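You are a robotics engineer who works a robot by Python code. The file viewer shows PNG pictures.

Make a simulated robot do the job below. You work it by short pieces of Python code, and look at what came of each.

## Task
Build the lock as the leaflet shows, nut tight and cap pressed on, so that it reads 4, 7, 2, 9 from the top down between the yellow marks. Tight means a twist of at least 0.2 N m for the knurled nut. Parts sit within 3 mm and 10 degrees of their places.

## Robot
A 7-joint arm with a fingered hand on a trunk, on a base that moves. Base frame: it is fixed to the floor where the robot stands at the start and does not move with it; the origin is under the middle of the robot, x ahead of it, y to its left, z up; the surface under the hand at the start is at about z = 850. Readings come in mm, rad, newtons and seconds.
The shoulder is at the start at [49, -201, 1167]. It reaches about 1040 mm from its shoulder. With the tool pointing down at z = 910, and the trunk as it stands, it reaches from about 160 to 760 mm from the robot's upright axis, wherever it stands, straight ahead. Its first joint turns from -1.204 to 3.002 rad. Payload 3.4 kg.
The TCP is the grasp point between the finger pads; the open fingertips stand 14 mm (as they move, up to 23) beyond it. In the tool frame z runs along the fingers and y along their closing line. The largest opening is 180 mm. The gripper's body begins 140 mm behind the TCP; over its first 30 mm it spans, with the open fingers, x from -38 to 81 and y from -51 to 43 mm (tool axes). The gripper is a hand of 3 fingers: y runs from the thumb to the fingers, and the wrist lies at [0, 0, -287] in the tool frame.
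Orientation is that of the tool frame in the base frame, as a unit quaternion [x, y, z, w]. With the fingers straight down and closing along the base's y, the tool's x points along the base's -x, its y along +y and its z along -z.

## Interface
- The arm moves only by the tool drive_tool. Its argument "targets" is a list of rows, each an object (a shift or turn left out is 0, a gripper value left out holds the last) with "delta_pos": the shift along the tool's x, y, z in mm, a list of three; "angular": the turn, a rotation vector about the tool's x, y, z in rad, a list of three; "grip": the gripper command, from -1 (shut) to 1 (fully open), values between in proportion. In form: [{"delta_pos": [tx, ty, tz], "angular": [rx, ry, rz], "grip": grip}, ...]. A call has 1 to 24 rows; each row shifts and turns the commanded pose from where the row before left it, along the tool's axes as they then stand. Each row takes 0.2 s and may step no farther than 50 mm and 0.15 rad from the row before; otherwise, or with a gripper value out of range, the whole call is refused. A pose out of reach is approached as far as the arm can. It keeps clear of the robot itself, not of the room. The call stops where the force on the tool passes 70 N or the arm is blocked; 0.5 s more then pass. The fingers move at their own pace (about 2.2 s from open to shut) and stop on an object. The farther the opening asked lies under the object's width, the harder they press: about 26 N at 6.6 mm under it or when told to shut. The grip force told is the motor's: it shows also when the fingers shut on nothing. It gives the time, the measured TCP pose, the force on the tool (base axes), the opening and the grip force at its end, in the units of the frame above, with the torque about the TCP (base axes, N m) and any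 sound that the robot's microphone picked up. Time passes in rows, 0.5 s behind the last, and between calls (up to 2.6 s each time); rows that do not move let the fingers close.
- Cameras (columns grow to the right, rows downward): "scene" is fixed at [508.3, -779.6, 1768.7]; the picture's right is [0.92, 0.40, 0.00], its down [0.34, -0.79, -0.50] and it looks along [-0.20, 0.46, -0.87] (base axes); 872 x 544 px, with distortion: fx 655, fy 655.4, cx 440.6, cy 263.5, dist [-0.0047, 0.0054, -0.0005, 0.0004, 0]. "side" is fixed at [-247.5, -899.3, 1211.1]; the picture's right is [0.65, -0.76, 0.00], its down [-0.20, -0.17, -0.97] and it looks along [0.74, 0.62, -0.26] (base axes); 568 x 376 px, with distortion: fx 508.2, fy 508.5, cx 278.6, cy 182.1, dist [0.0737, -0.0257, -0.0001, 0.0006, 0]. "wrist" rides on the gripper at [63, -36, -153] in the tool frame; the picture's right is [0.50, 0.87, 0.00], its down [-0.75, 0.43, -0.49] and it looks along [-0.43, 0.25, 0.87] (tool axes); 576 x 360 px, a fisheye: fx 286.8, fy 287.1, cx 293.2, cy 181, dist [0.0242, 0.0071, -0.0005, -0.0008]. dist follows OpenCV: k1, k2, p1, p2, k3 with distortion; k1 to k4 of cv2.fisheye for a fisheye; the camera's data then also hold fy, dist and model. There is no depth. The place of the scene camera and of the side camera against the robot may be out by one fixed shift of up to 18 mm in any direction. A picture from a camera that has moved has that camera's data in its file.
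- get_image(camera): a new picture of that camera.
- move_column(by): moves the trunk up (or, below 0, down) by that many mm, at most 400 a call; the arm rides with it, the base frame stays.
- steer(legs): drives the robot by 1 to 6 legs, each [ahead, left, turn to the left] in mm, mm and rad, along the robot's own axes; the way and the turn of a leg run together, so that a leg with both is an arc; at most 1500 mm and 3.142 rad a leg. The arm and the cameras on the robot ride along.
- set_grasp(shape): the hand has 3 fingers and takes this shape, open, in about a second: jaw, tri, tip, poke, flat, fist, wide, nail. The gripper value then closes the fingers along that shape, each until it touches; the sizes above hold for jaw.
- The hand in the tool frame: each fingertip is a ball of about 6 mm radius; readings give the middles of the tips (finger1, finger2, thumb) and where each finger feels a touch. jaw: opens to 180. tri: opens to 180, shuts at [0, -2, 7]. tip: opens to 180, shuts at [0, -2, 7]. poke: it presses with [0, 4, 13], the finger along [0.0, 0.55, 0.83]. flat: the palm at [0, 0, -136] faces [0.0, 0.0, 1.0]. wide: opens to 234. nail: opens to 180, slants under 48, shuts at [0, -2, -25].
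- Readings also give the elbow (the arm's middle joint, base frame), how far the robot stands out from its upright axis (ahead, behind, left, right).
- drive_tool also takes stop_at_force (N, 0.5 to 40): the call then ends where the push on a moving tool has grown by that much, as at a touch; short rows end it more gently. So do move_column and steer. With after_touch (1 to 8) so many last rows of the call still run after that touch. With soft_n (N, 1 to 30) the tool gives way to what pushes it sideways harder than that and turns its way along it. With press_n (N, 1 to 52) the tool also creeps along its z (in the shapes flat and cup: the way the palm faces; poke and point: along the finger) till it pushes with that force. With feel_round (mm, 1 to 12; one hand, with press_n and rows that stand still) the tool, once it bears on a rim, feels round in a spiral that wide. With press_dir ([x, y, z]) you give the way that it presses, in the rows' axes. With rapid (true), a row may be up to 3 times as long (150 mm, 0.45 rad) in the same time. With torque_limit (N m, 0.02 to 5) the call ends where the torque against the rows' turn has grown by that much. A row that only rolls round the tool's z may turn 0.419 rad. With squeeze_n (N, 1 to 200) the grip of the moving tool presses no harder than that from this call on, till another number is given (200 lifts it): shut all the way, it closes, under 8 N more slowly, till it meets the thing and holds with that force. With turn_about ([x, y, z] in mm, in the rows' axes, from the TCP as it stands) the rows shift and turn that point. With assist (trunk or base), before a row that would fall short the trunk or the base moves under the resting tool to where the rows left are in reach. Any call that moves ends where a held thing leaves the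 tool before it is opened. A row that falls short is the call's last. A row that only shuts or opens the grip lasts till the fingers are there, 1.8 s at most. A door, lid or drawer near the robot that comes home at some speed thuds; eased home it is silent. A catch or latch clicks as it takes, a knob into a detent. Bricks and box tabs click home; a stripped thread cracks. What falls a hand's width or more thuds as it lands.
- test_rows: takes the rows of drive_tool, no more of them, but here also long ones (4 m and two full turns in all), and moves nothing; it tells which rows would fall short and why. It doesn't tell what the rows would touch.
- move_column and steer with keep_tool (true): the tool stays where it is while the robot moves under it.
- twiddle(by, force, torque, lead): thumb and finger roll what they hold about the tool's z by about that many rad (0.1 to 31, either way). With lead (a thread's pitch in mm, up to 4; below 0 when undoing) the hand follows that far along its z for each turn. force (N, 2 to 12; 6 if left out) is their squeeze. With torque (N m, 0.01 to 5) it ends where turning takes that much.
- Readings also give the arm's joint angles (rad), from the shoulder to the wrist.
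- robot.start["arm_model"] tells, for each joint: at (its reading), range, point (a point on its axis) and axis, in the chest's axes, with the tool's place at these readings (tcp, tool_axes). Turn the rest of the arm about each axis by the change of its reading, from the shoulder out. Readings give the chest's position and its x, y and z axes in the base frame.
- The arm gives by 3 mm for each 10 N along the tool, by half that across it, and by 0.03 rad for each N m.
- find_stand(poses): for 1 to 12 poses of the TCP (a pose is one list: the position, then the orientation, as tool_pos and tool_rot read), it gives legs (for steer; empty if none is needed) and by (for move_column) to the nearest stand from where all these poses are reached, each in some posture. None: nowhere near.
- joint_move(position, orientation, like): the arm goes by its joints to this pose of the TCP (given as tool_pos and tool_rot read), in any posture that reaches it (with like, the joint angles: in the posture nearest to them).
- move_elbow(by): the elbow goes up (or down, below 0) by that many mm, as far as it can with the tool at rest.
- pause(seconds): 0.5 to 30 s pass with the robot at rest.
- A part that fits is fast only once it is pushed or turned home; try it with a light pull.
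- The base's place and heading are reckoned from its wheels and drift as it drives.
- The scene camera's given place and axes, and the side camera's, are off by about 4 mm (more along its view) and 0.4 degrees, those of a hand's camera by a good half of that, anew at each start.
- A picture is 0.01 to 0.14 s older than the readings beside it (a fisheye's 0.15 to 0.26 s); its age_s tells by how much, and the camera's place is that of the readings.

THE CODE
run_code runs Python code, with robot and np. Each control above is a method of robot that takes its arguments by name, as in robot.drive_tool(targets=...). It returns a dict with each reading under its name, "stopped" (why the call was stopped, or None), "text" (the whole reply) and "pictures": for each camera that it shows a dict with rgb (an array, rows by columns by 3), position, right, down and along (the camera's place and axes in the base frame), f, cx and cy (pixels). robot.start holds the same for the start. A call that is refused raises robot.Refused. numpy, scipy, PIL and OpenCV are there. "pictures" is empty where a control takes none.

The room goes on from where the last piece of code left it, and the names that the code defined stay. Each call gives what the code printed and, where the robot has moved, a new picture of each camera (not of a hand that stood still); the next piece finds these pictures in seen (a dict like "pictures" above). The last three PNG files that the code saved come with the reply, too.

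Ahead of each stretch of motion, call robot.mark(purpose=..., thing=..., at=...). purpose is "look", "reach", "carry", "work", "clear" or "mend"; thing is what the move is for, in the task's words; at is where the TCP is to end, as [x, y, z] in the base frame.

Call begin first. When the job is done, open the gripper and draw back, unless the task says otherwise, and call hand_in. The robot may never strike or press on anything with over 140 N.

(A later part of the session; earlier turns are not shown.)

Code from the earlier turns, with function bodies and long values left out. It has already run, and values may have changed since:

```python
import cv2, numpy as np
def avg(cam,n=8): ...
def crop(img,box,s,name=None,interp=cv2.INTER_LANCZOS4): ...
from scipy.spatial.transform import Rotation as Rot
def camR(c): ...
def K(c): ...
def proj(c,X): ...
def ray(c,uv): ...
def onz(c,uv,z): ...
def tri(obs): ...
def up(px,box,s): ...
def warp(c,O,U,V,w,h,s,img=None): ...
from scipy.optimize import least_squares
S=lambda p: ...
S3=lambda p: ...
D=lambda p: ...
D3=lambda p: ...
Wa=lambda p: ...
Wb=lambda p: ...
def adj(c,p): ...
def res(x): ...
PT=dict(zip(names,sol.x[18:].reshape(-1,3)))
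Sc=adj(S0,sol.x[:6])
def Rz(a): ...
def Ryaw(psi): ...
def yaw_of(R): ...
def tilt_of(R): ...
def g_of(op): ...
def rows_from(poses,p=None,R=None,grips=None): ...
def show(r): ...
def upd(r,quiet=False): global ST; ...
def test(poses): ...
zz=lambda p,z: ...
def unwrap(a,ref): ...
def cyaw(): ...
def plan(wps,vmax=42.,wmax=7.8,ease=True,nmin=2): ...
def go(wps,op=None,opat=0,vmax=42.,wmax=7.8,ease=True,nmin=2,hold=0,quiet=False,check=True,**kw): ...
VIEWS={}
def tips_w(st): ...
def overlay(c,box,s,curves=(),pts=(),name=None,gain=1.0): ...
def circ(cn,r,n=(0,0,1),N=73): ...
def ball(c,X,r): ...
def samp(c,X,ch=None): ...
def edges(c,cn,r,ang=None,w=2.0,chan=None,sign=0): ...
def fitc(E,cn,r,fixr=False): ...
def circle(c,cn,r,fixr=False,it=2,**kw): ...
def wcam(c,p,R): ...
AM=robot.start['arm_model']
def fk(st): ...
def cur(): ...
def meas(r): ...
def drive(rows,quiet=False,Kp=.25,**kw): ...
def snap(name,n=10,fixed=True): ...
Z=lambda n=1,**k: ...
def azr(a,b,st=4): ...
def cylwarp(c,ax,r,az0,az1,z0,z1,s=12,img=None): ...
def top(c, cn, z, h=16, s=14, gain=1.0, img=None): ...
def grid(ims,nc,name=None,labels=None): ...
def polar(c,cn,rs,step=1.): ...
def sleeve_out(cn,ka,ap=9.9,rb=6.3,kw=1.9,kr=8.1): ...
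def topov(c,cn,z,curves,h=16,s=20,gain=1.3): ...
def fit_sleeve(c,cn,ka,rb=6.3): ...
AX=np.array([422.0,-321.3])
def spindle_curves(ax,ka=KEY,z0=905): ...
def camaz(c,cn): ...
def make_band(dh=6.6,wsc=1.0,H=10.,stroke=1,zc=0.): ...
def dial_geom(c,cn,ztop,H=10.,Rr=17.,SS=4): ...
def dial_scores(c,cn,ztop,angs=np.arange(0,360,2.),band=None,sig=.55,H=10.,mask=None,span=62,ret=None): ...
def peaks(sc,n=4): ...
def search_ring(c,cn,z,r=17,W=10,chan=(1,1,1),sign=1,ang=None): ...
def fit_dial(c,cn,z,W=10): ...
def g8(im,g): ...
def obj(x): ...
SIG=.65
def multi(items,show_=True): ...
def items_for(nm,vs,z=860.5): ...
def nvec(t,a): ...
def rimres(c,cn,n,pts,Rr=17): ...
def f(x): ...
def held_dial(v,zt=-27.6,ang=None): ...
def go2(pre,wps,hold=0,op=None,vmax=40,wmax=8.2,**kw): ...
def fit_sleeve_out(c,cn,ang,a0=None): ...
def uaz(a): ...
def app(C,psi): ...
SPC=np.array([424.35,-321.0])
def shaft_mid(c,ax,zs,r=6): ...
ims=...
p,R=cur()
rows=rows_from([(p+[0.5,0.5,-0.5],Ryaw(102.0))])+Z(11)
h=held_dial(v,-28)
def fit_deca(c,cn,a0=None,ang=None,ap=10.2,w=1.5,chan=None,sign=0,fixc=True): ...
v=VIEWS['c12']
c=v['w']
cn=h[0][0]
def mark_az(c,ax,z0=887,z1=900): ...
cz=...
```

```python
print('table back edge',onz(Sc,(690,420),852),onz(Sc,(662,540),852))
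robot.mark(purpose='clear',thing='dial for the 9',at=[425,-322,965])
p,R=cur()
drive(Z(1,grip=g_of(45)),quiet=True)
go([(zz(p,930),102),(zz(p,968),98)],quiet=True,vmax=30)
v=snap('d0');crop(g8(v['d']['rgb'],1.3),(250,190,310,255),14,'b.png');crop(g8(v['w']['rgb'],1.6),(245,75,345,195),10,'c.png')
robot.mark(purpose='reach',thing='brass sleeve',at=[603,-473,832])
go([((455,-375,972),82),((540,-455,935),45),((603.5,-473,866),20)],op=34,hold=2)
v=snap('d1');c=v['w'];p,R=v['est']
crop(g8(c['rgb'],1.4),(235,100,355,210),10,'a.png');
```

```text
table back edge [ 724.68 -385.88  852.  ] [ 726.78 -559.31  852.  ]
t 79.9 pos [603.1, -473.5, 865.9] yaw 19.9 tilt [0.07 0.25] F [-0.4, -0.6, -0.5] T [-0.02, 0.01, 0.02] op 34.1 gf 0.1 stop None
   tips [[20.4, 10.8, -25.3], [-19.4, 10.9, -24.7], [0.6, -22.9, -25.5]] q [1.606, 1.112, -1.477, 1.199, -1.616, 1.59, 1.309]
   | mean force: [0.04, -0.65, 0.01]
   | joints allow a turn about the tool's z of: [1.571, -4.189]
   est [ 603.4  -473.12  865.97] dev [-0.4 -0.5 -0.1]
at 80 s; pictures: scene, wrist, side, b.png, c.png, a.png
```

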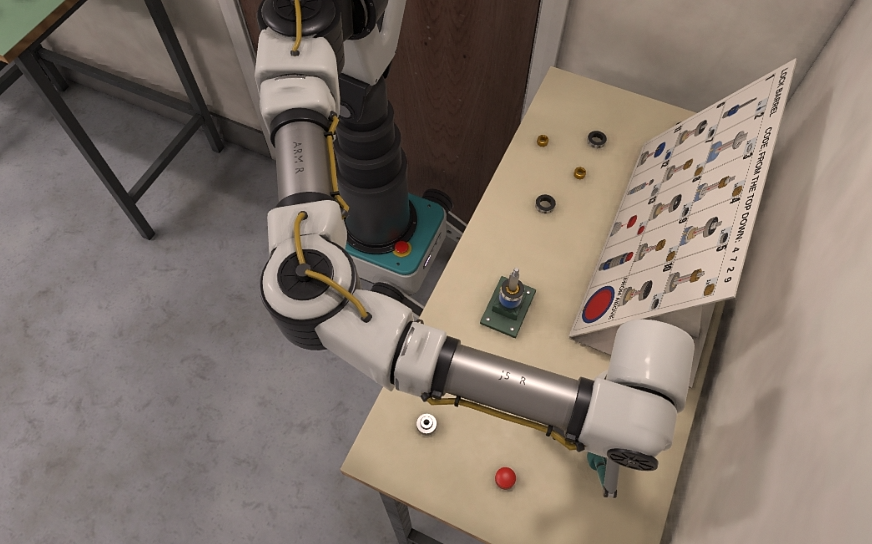

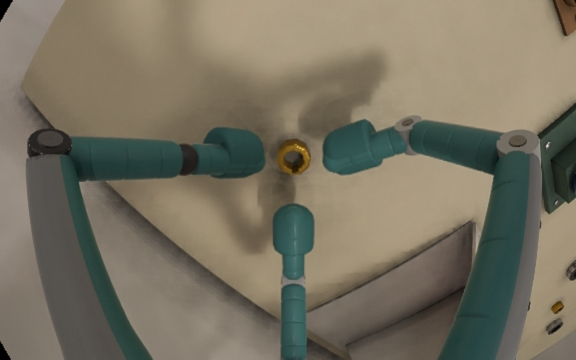

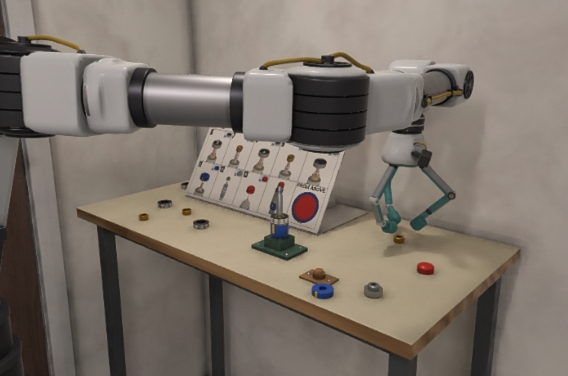

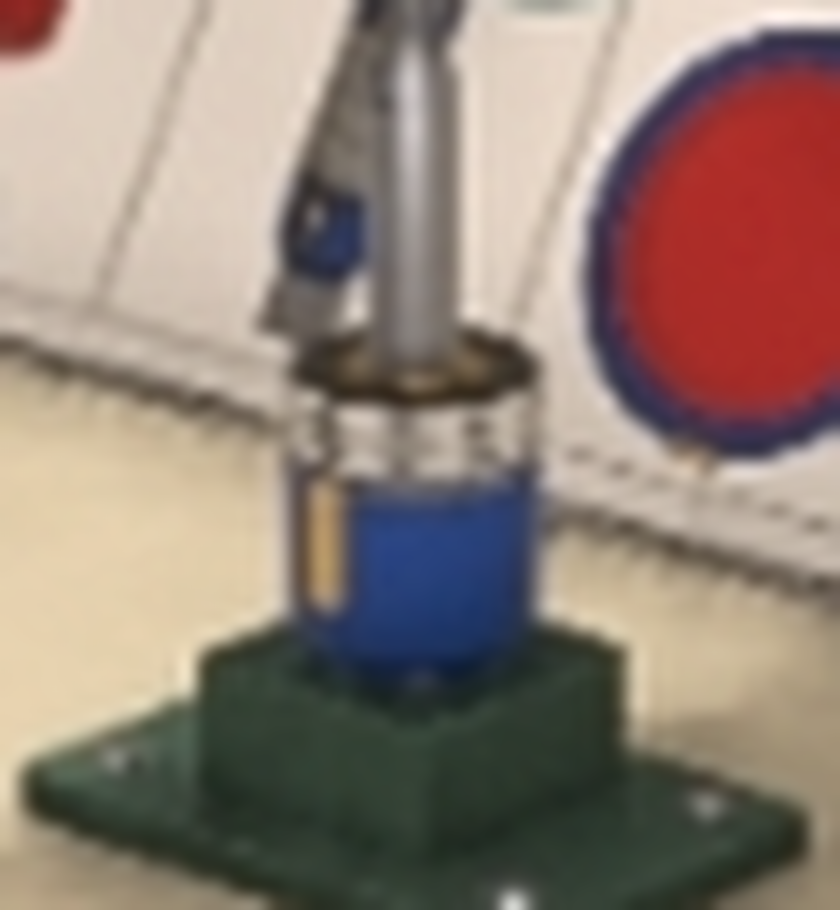

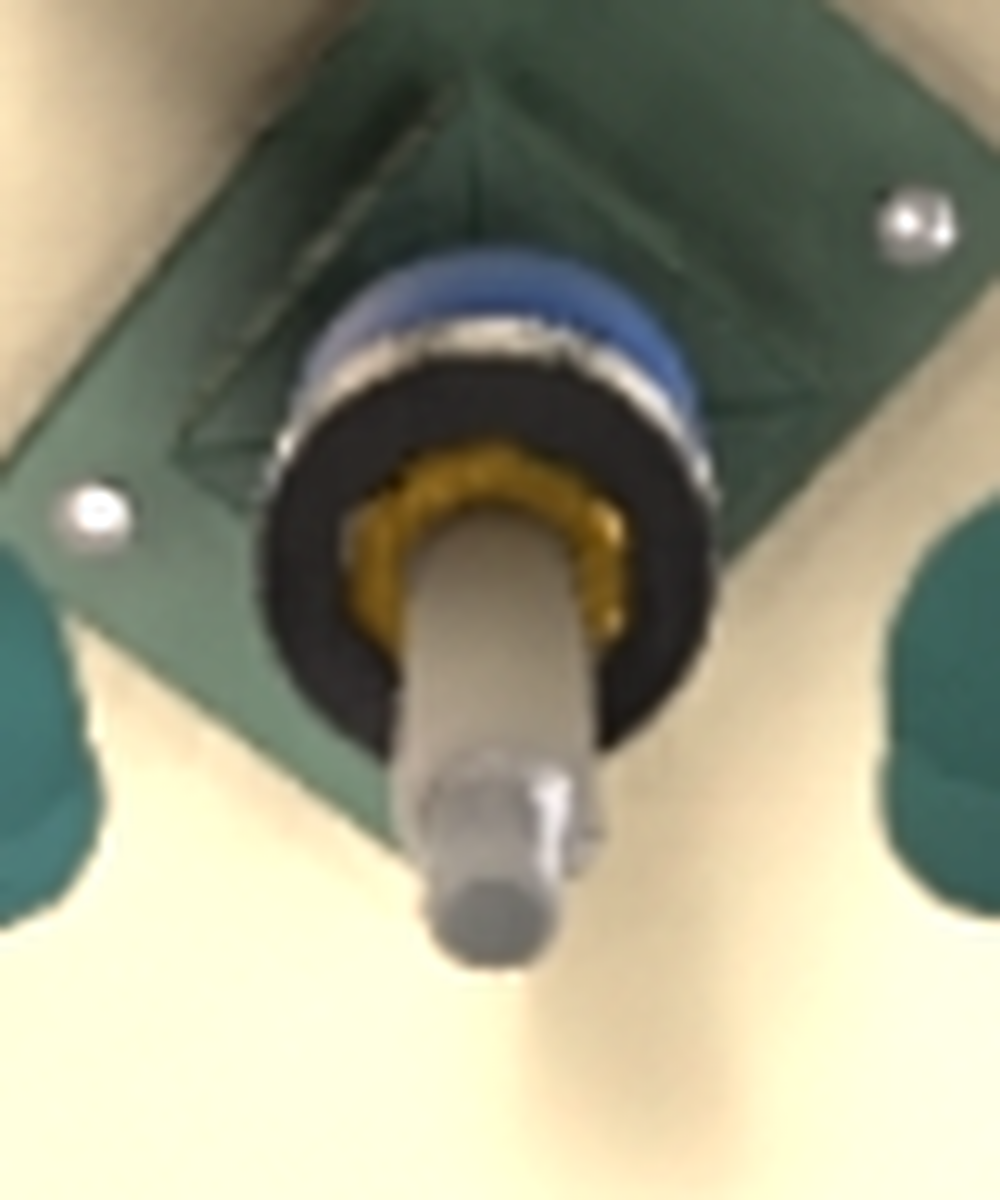

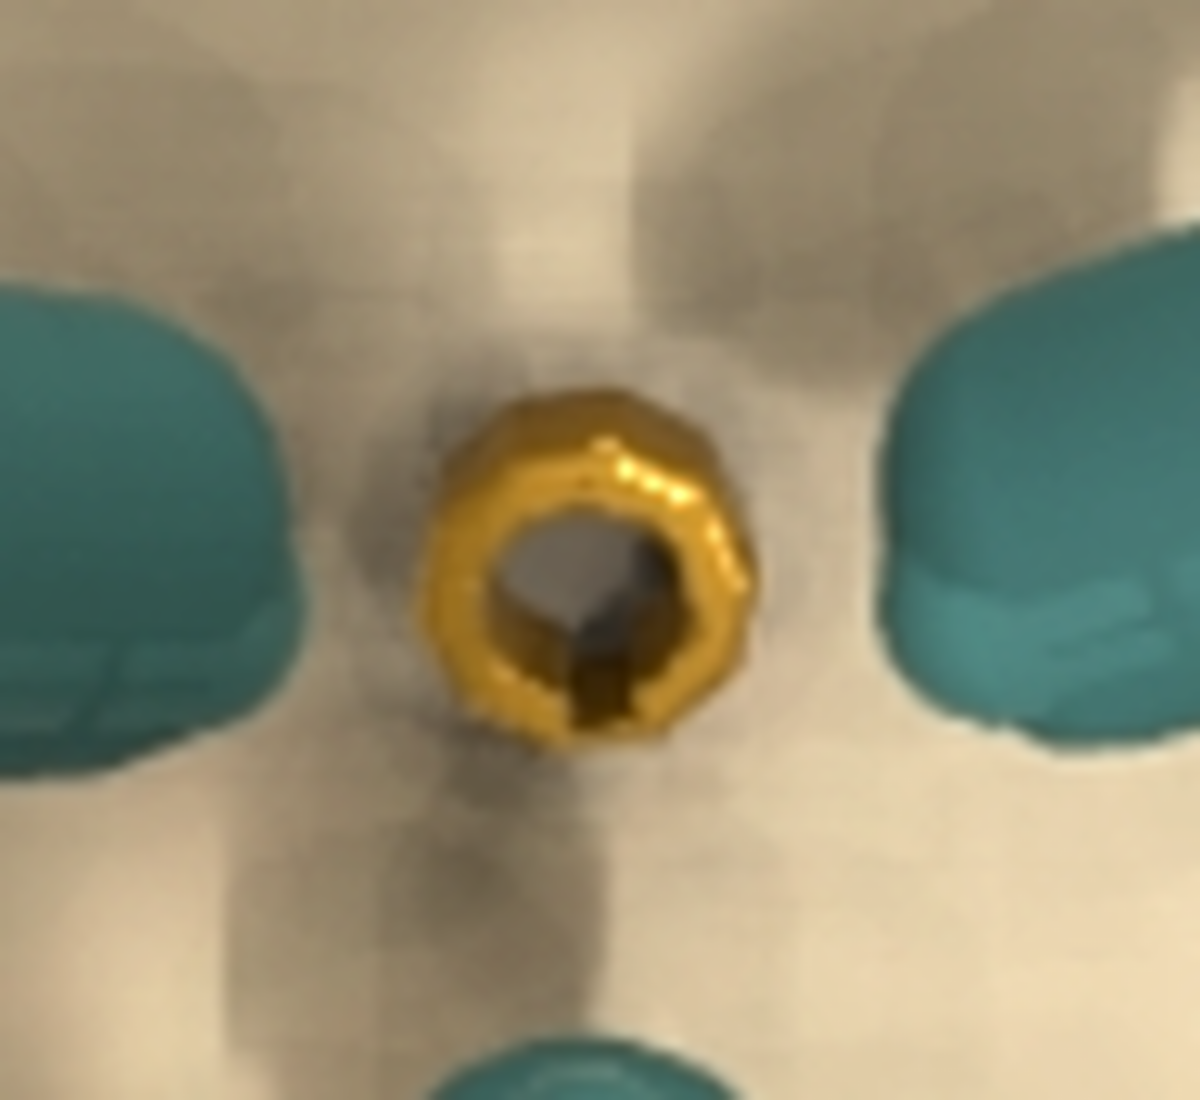

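```python
v=VIEWS['d1'];s_=v['s'];d_=v['d']
def joints_w(st):
    q=np.array(st['joint angles']);pts=[np.array(a,float) for a in AM['point']];axs=[np.array(a,float) for a in AM['axis']]
    for i in range(6,-1,-1):
        a=np.array(AM['axis'][i]);a=a/np.linalg.norm(a);Q=Rot.from_rotvec(a*(q[i]-AM['at'][i])).as_matrix();o=np.array(AM['point'][i])
        for j in range(i+1,7): pts[j]=o+Q@(pts[j]-o);axs[j]=Q@axs[j]
    C=np.array(st['chest axes']).T
    return [np.array(st['chest position'])+C@p for p in pts],[C@a for a in axs]
J,Ax=joints_w(v['st'])
for j,a in zip(J,Ax): print(j,a)
w0=np.array([603.4,-473.1,866+287.]);a6=Ax[5]*np.sign(Ax[5][1])
cv=[circ(w0+a6*t,42,a6) for t in (-75,0,50)]+[np.array([PT['BR'],PT['TR'],PT['TL']])]
overlay(s_,(560,270,760,510),5,cv,name='a.png');overlay(d_,(330,40,500,260),5,cv,name='b.png')
c=v['w'];p,R=v['est'];o=fit_sleeve(c,onz(c,up((588,605),(235,100),10),860.5),57);print(o,R.T@(o[0]-p))
```

```text
[  49.6 -129.2 1163.1] [ 0. -1. -0.]
[  49.62 -204.1  1162.93] [-0.07  0.   -1.  ]
[ 100.63 -307.64 1159.36] [ 0.44 -0.9  -0.03]
[ 248.48 -534.96 1152.34] [-0.02 -0.04  1.  ]
[ 364.47 -557.21 1153.59] [1.   0.09 0.02]
[ 599.48 -470.6  1158.83] [-0.09  1.   -0.  ]
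[ 599.65 -470.74 1103.86] [ 0. -0. -1.]
(array([ 604.65, -471.65,  860.5 ]), np.float64(6.471232487841727), np.float64(0.13625367300020308), np.float64(55.5), np.float64(35.0)) [-1.67  0.95  5.48]
at 80 s; pictures: a.png, b.png
```

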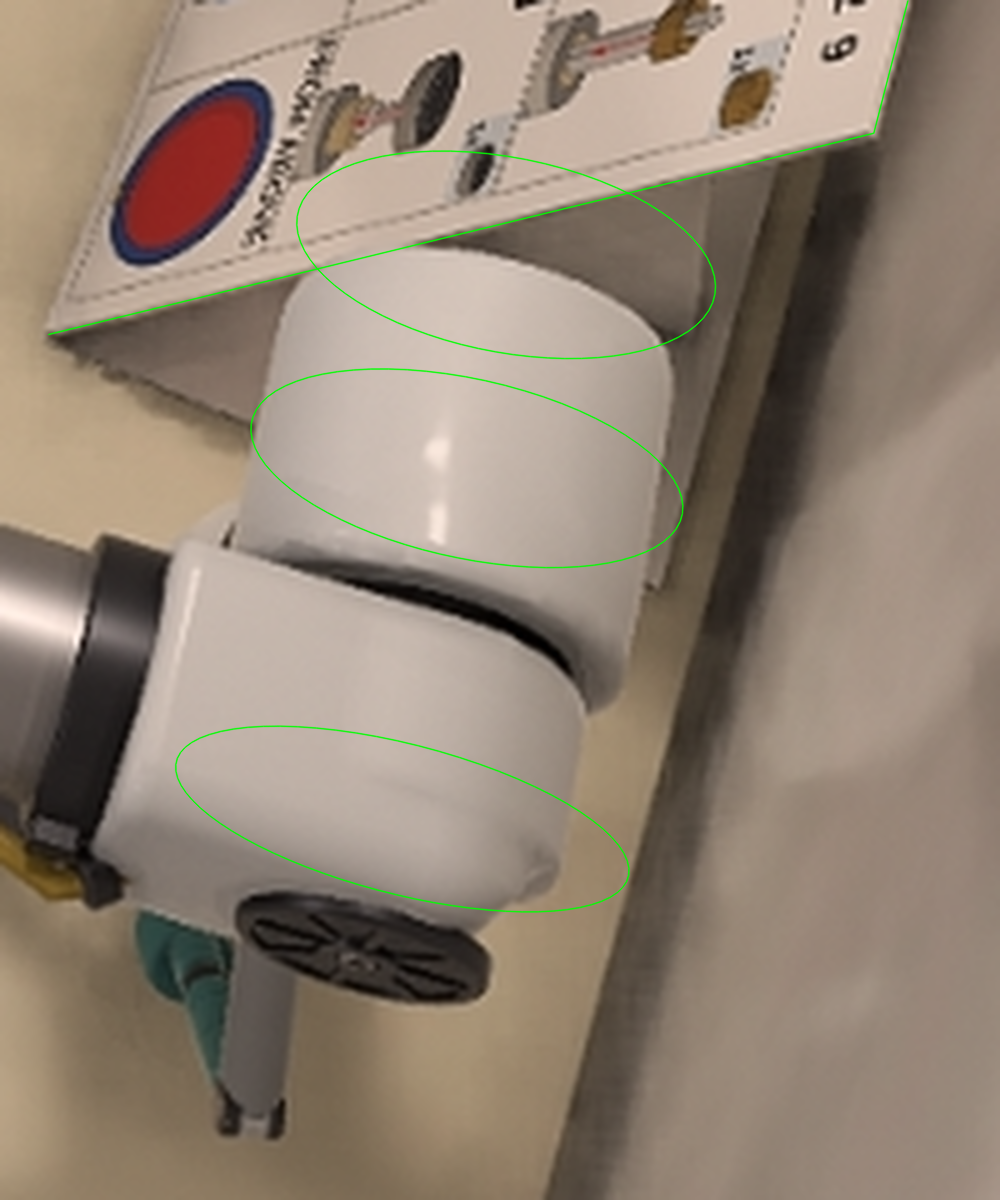

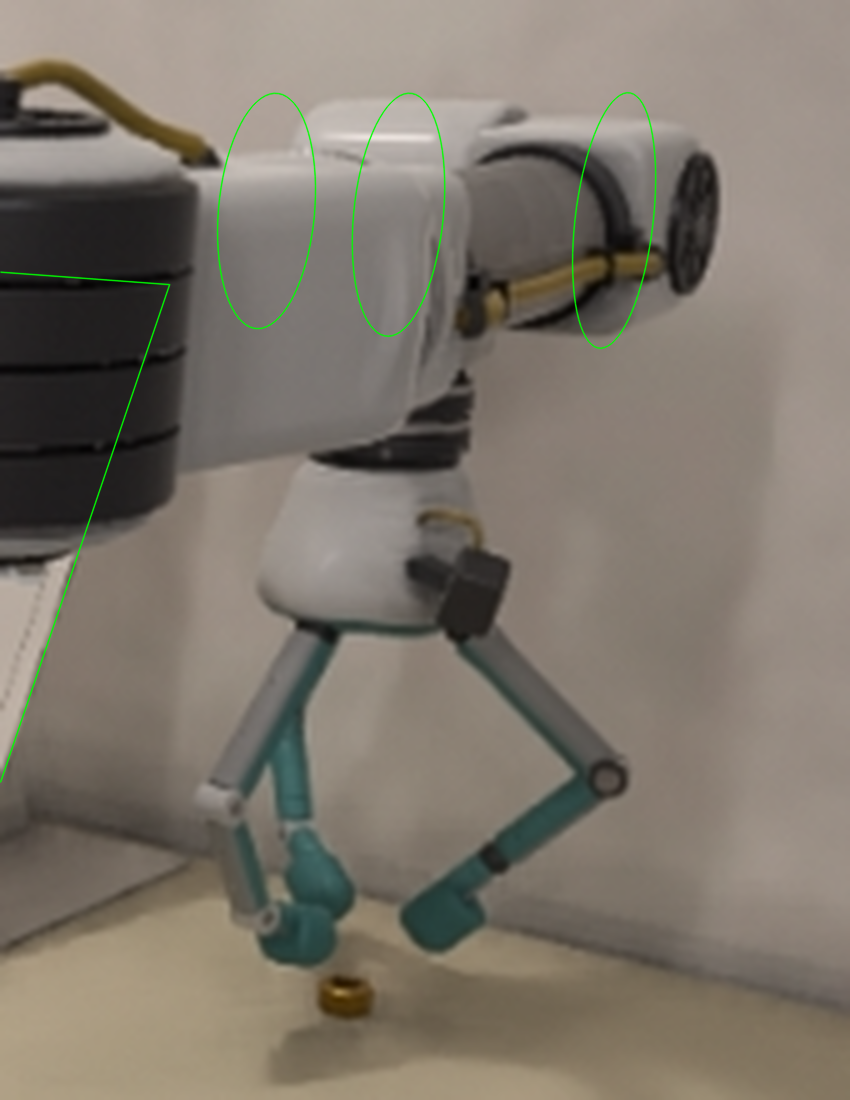

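```python
def touchdown(tg,psi,z0=835.0,n=5):
    p=cur()[0]
    go([(zz(tg,max(z0+8,min(p[2]-6,z0+22))),psi),(zz(tg,z0),psi)],vmax=12,quiet=True)
    for k in range(3):
        r=drive(Z(n),press_n=3)
        if r['wrist_force'][2]>1.5 and 'touch' in r['text']: break
        n=4
    return r
touchdown((604.6,-471.8),20)
v=snap('d2');c=v['w'];p,R=v['est'];o=fit_sleeve(c,p+[0,0,28.2],56);print(o,R.T@(o[0]-p))
crop(g8(c['rgb'],1.4),(235,120,355,230),10,'a.png');
```

```text
t 82.5 pos [605.3, -471.0, 831.7] yaw 20.0 tilt [0.11 0.02] F [-0.8, -0.2, 3.8] T [-0.08, -0.03, 0.02] op 34.2 gf 0.0 stop None
   tips [[20.4, 10.8, -25.3], [-19.4, 10.9, -24.7], [0.6, -22.9, -25.5]] q [1.546, 1.103, -1.484, 1.194, -1.621, 1.524, 1.312]
   | mean force: [0.38, -0.11, 1.52]
   | touch: [-, -, [-0.3, -22.5, -17.8]]
   | joints allow a turn about the tool's z of: [1.571, -4.189]
   est [ 605.3 -471.   831.7] dev [ 0.62  0.57 -3.02]
(array([ 606.14, -471.11,  859.9 ]), np.float64(6.356459088293324), np.float64(0.05077045239610012), np.float64(57.25), np.float64(35.5)) [ -0.78  -0.39 -28.2 ]
at 83 s; pictures: scene, wrist, side, a.png
```

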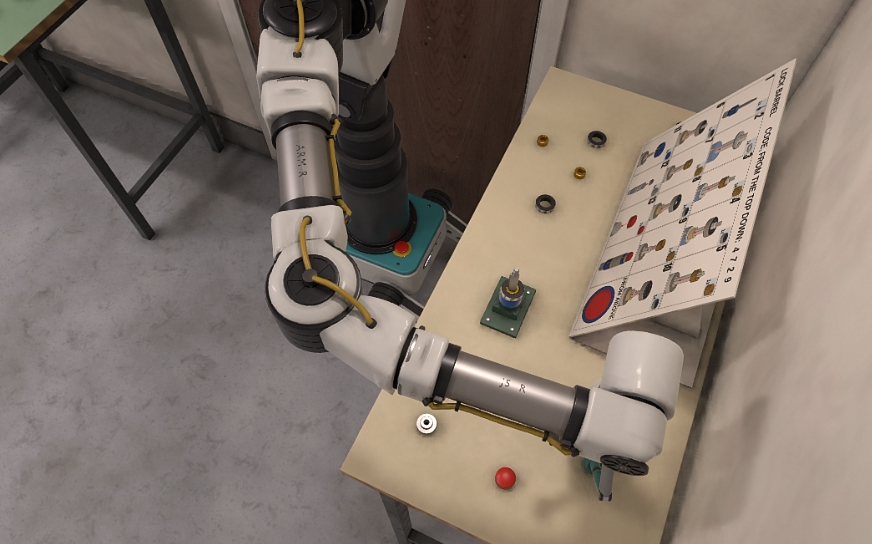

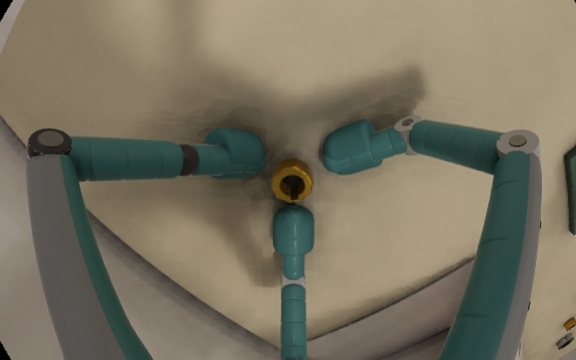

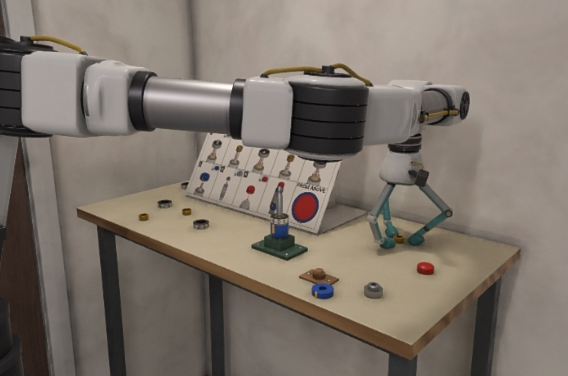

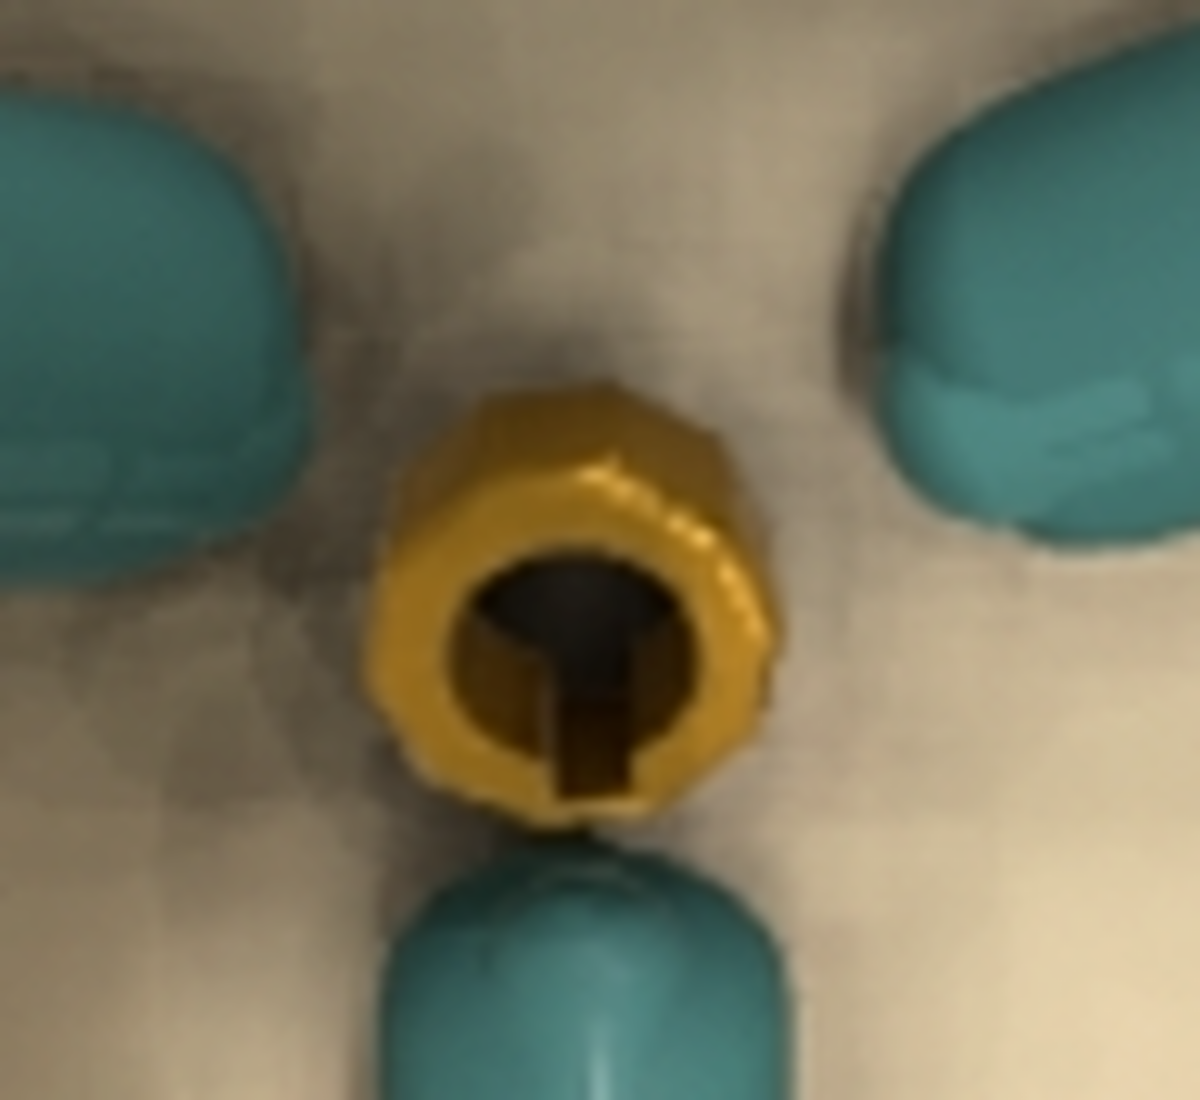

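```python
r=drive(Z(3,grip=-1),press_n=3,squeeze_n=6)
v=snap('d3');c=v['w'];p,R=v['est'];o=fit_sleeve(c,p+[0,0,28.4],57);print(o,R.T@(o[0]-p),cyaw())
grid([topov(c,o[0],o[0][2],sleeve_out(o[0],o[3]),14,20,1.5),crop(g8(c['rgb'],1.4),(255,140,335,215),8)],2,'a.png');
```

```text
t 84.9 pos [605.4, -471.1, 831.2] yaw 19.9 tilt [0. 0.] F [0.8, 0.0, 1.8] T [-0.03, 0.01, 0.02] op 18.2 gf 6.6 stop None
   tips [[12.5, 6.7, -25.1], [-12.8, 7.2, -25.5], [0.1, -14.6, -25.6]] q [1.546, 1.103, -1.482, 1.192, -1.62, 1.524, 1.309]
   | mean force: [0.78, -0.94, 3.36]
   | touch: [[7.1, 3.4, -25.1], [-8.6, 4.1, -25.6], [0.1, -12.0, -24.1]]
   | joints allow a turn about the tool's z of: [1.571, -4.189]
   est [ 605.4 -471.1  831.2] dev [ 0.1 -0.1 -0.5]
(array([ 605.96, -470.98,  859.6 ]), np.float64(6.39013784952442), np.float64(0.09794420652732683), np.float64(56.25), np.float64(33.5)) [ -0.59  -0.07 -28.4 ] 19.9925277910761
at 85 s; pictures: scene, wrist, side, a.png
```

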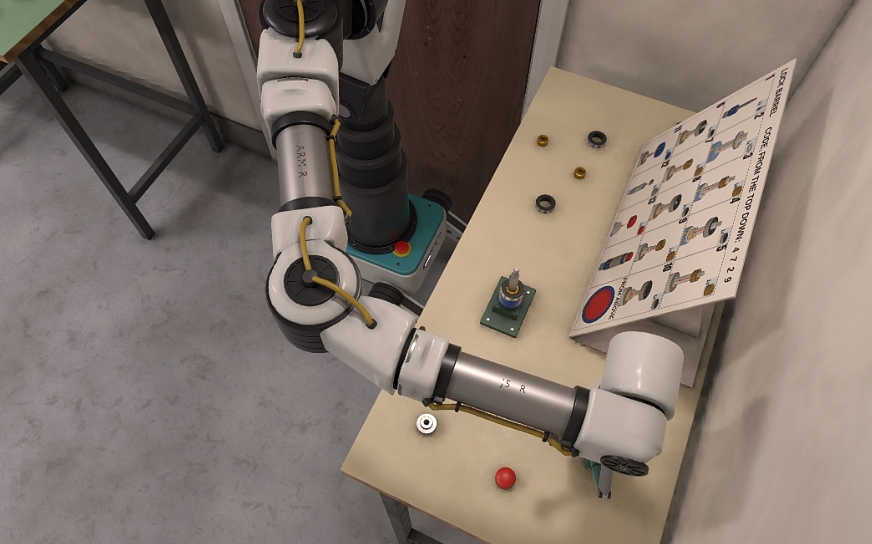

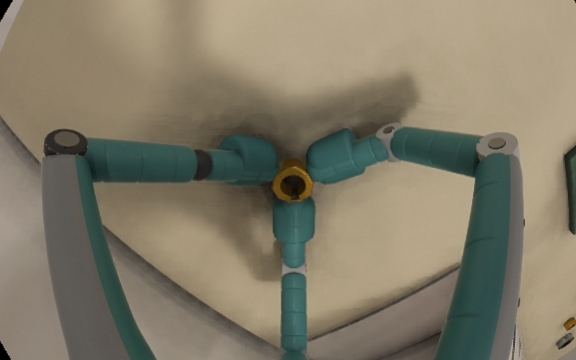

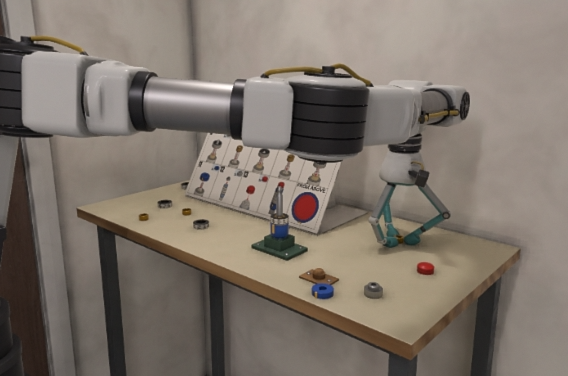

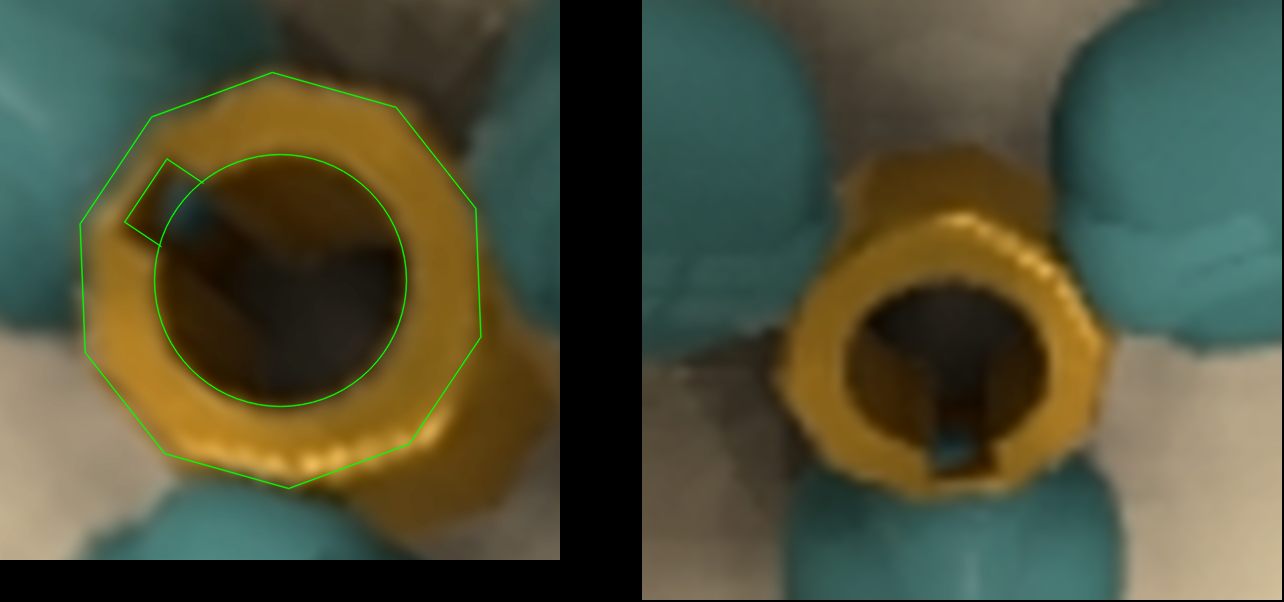

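```python
robot.mark(purpose='carry',thing='brass sleeve',at=[426,-321,898])
HS=R.T@(o[0]-p);psi=141.5;KW=o[3]-cyaw()
p,R=cur();tg=app(SPC,psi)-(Ryaw(psi)@HS)[:2]
pre=[(p+[0,0,dz],R) for dz in (5,13)]
go2(pre,[((575,-470,890),35),((485,-425,960),92),((434,-338,972),132),(zz(tg,964),psi)],hold=2)
v=snap('d4',16);c=v['w'];p,R=v['est']
o=fit_sleeve(c,p+R@HS,KW+cyaw());print(o,R.T@(o[0]-p))
def fit_stack(c,cn,z,r=17.2,half=(60,140),front=True):
    cz=camaz(c,cn);ang=cz+np.r_[np.arange(-half[1],-half[0],3),np.arange(half[0],half[1],3),np.arange(-40,41,4) if front else []]
    return circle(c,zz(cn,z),r,ang=ang,chan=[1,1,1],sign=1,w=2,it=3)
st_=fit_stack(c,tg,916);print(st_)
overlay(c,(255,85,335,210),11,spindle_curves(st_[0],z0=904.7)[1:4]+[circ(st_[0],st_[1])]+sleeve_out(o[0],o[3]),name='a.png',gain=1.7);
```

```text
t 89.2 pos [428.1, -319.7, 963.7] yaw 141.3 tilt [-0.18  0.18] F [0.7, 0.1, -0.3] T [0.03, -0.01, -0.01] op 17.6 gf 5.6 stop None
   tips [[12.5, 6.7, -25.1], [-12.8, 7.2, -25.5], [-0.2, -14.8, -26.0]] q [1.74, 1.304, -1.391, 1.991, -1.457, 1.787, -0.195]
   | mean force: [-0.1, 0.56, -0.64]
   | touch: [[8.1, 3.5, -25.1], [-10.1, 4.1, -24.9], [-0.4, -11.2, -24.5]]
   | joints allow a turn about the tool's z of: [3.142, -2.793]
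   est [ 427.38 -321.26  963.92] dev [ 0.96  2.08 -0.3 ]
(array([ 427.86, -320.97,  992.33]), np.float64(6.96525491397775), np.float64(0.2949208897463045), np.float64(174.5), np.float64(29.0)) [  0.17  -0.53 -28.4 ]
(array([ 426.72, -322.16,  916.  ]), np.float64(16.966062757534097), np.float64(0.09892699619281942))
at 89 s; pictures: scene, wrist, side, a.png
```

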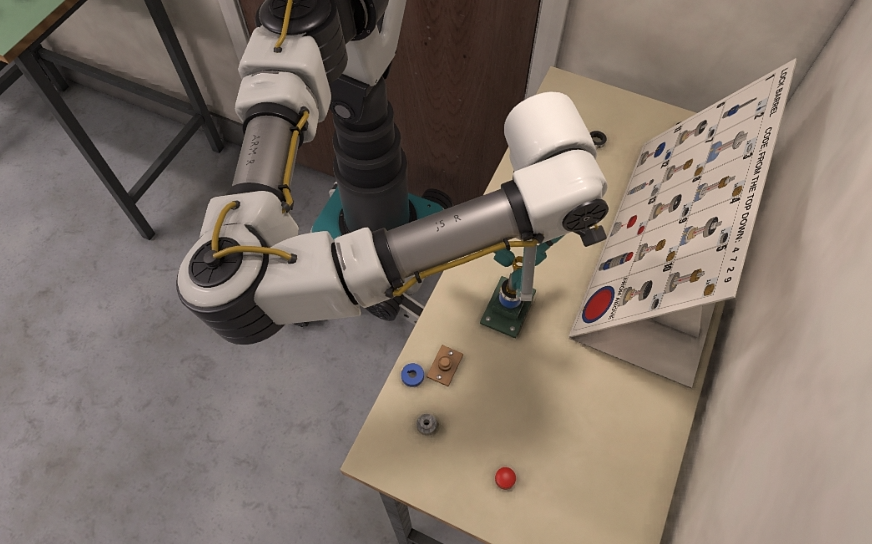

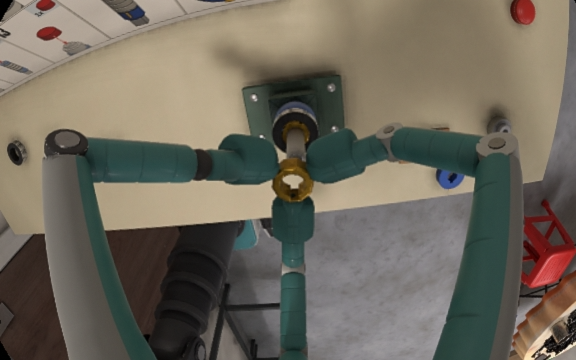

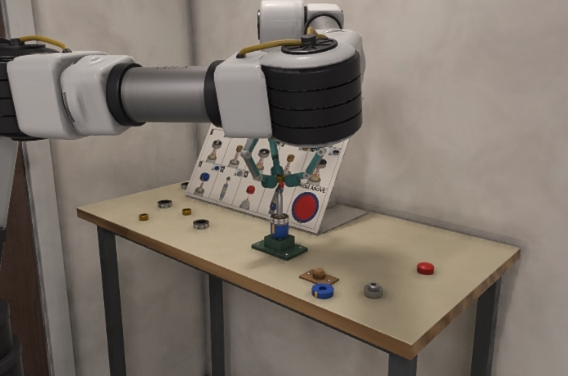

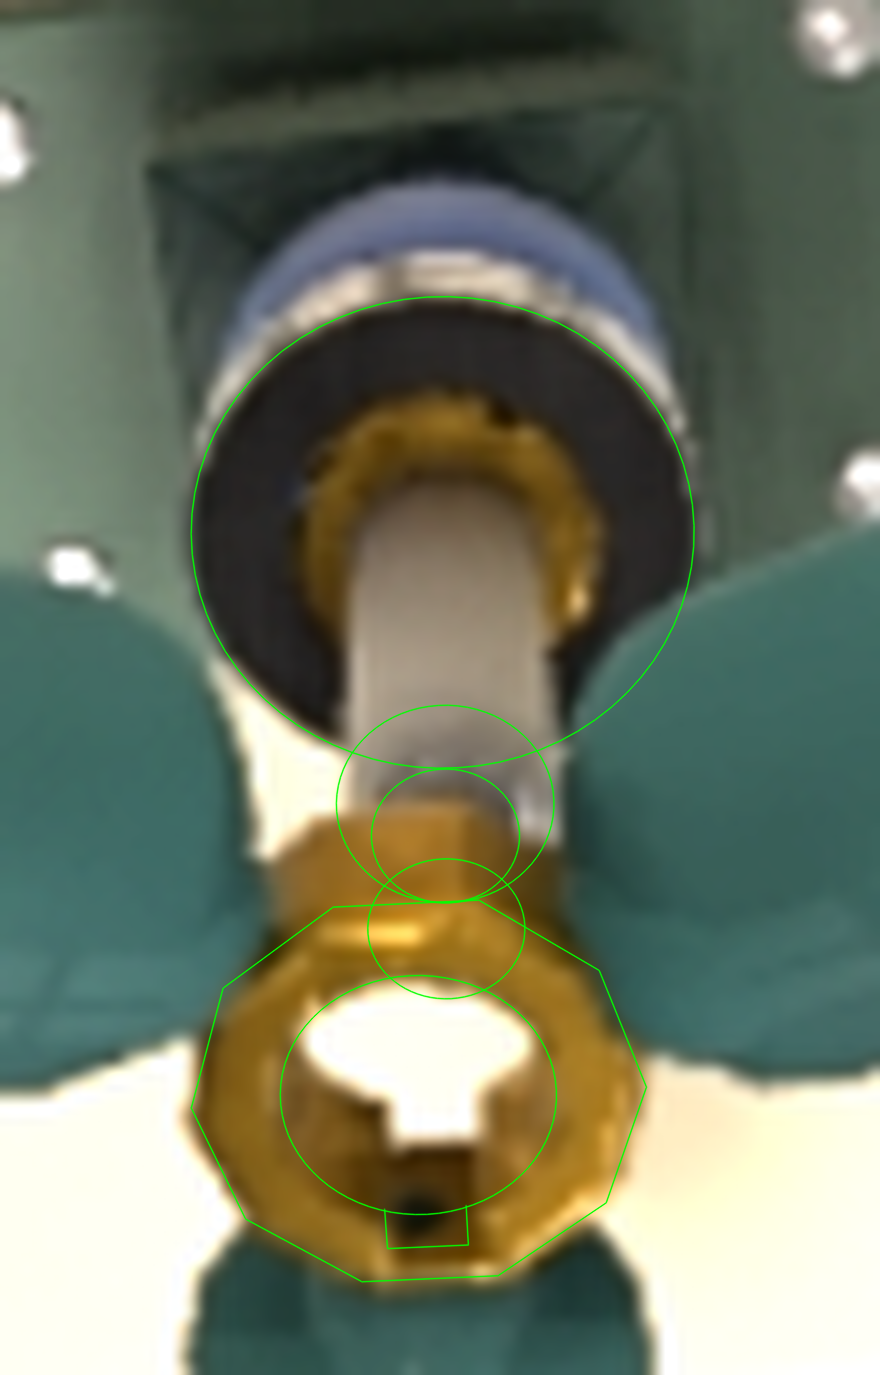

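```python
p,R=cur();tg=p[:2]+[-0.6,-1.5]
zs=[962,958,953,949,946,943,940.5,938,935.5,933,929]
r=drive(rows_from([(zz(tg,z),Ryaw(141.5)) for z in zs]),stop_at_force=3)
v=snap('d5',10);c=v['w']
crop(g8(c['rgb'],1.6),(250,110,340,230),11,'a.png');
```

```text
t 91.8 pos [427.6, -322.2, 929.9] yaw 141.2 tilt [-0.03  0.25] F [-0.9, 0.7, 0.5] T [0.02, -0.01, -0.01] op 17.7 gf 5.8 stop None
   tips [[12.5, 6.7, -25.1], [-12.8, 7.2, -25.5], [-0.2, -14.8, -26.0]] q [1.679, 1.325, -1.414, 2.009, -1.503, 1.719, -0.206]
   | touch: [[8.2, 4.5, -25.4], [-9.2, 4.4, -24.6], [-1.2, -11.1, -24.7]]
   | joints allow a turn about the tool's z of: [3.142, -2.793]
   est [ 426.98 -322.62  929.23] dev [0.82 0.56 0.9 ]
at 92 s; pictures: scene, wrist, side, a.png
```

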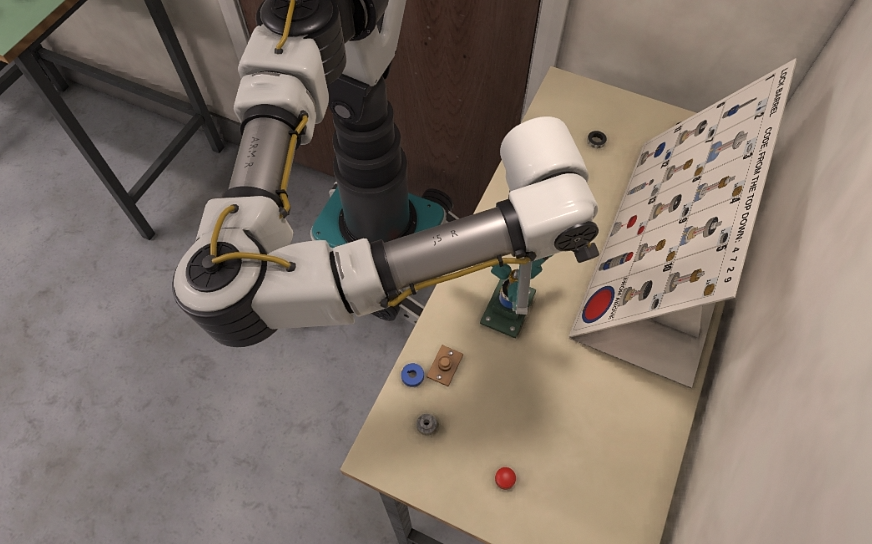

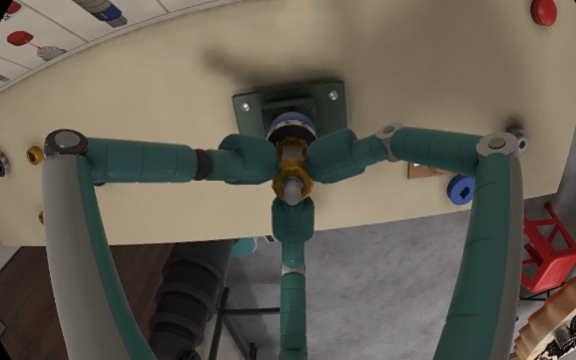

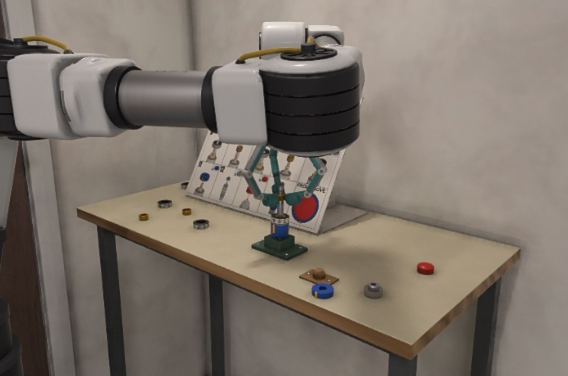

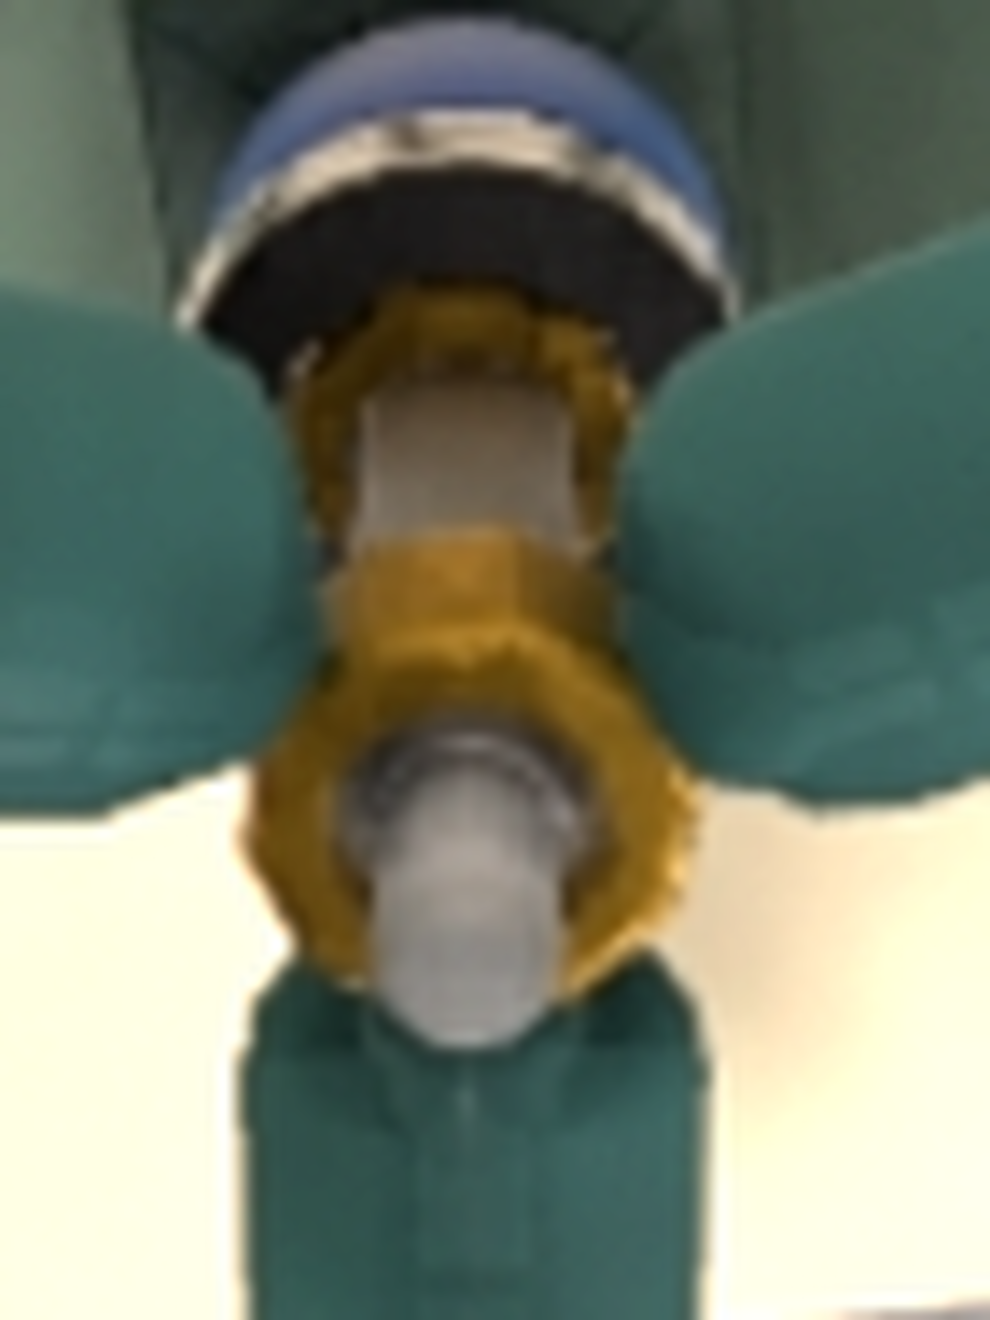

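```python
p,R=cur();tg=p[:2]+[-0.3,0]
go([(zz(tg,896.3),141.5)],vmax=5,stop_at_force=4)
v=snap('d6',10);c=v['w']
crop(g8(c['rgb'],1.6),(250,125,340,265),9,'a.png');crop(g8(v['d']['rgb'],1.3),(245,175,315,255),12,'b.png');
```

```text
t 94.5 pos [427.2, -322.2, 897.4] yaw 141.7 tilt [ 0.03 -0.25] F [0.0, 0.9, 1.6] T [0.04, -0.03, 0.0] op 17.5 gf 6.0 stop stopped in row 9: the force on the tool changed by as much as was asked; the commanded pose now lies on the row's line, as far along as the tool got
   tips [[10.9, 7.0, -25.5], [-11.1, 6.8, -26.0], [-0.1, -13.1, -27.0]] q [1.623, 1.33, -1.435, 2.025, -1.553, 1.656, -0.209]
   | touch: [[8.6, 4.0, -23.3], [-8.3, 5.7, -24.5], [-1.0, -10.7, -27.5]]
   | joints allow a turn about the tool's z of: [3.142, -2.793]
   | stopped in row 9: the force on the tool changed by as much as was asked; the commanded pose now lies on the row's line, as far along as the tool got
   est [ 427.2 -322.2  897.4] dev [0.52 0.42 1.1 ]
at 95 s; pictures: scene, wrist, side, a.png, b.png
```

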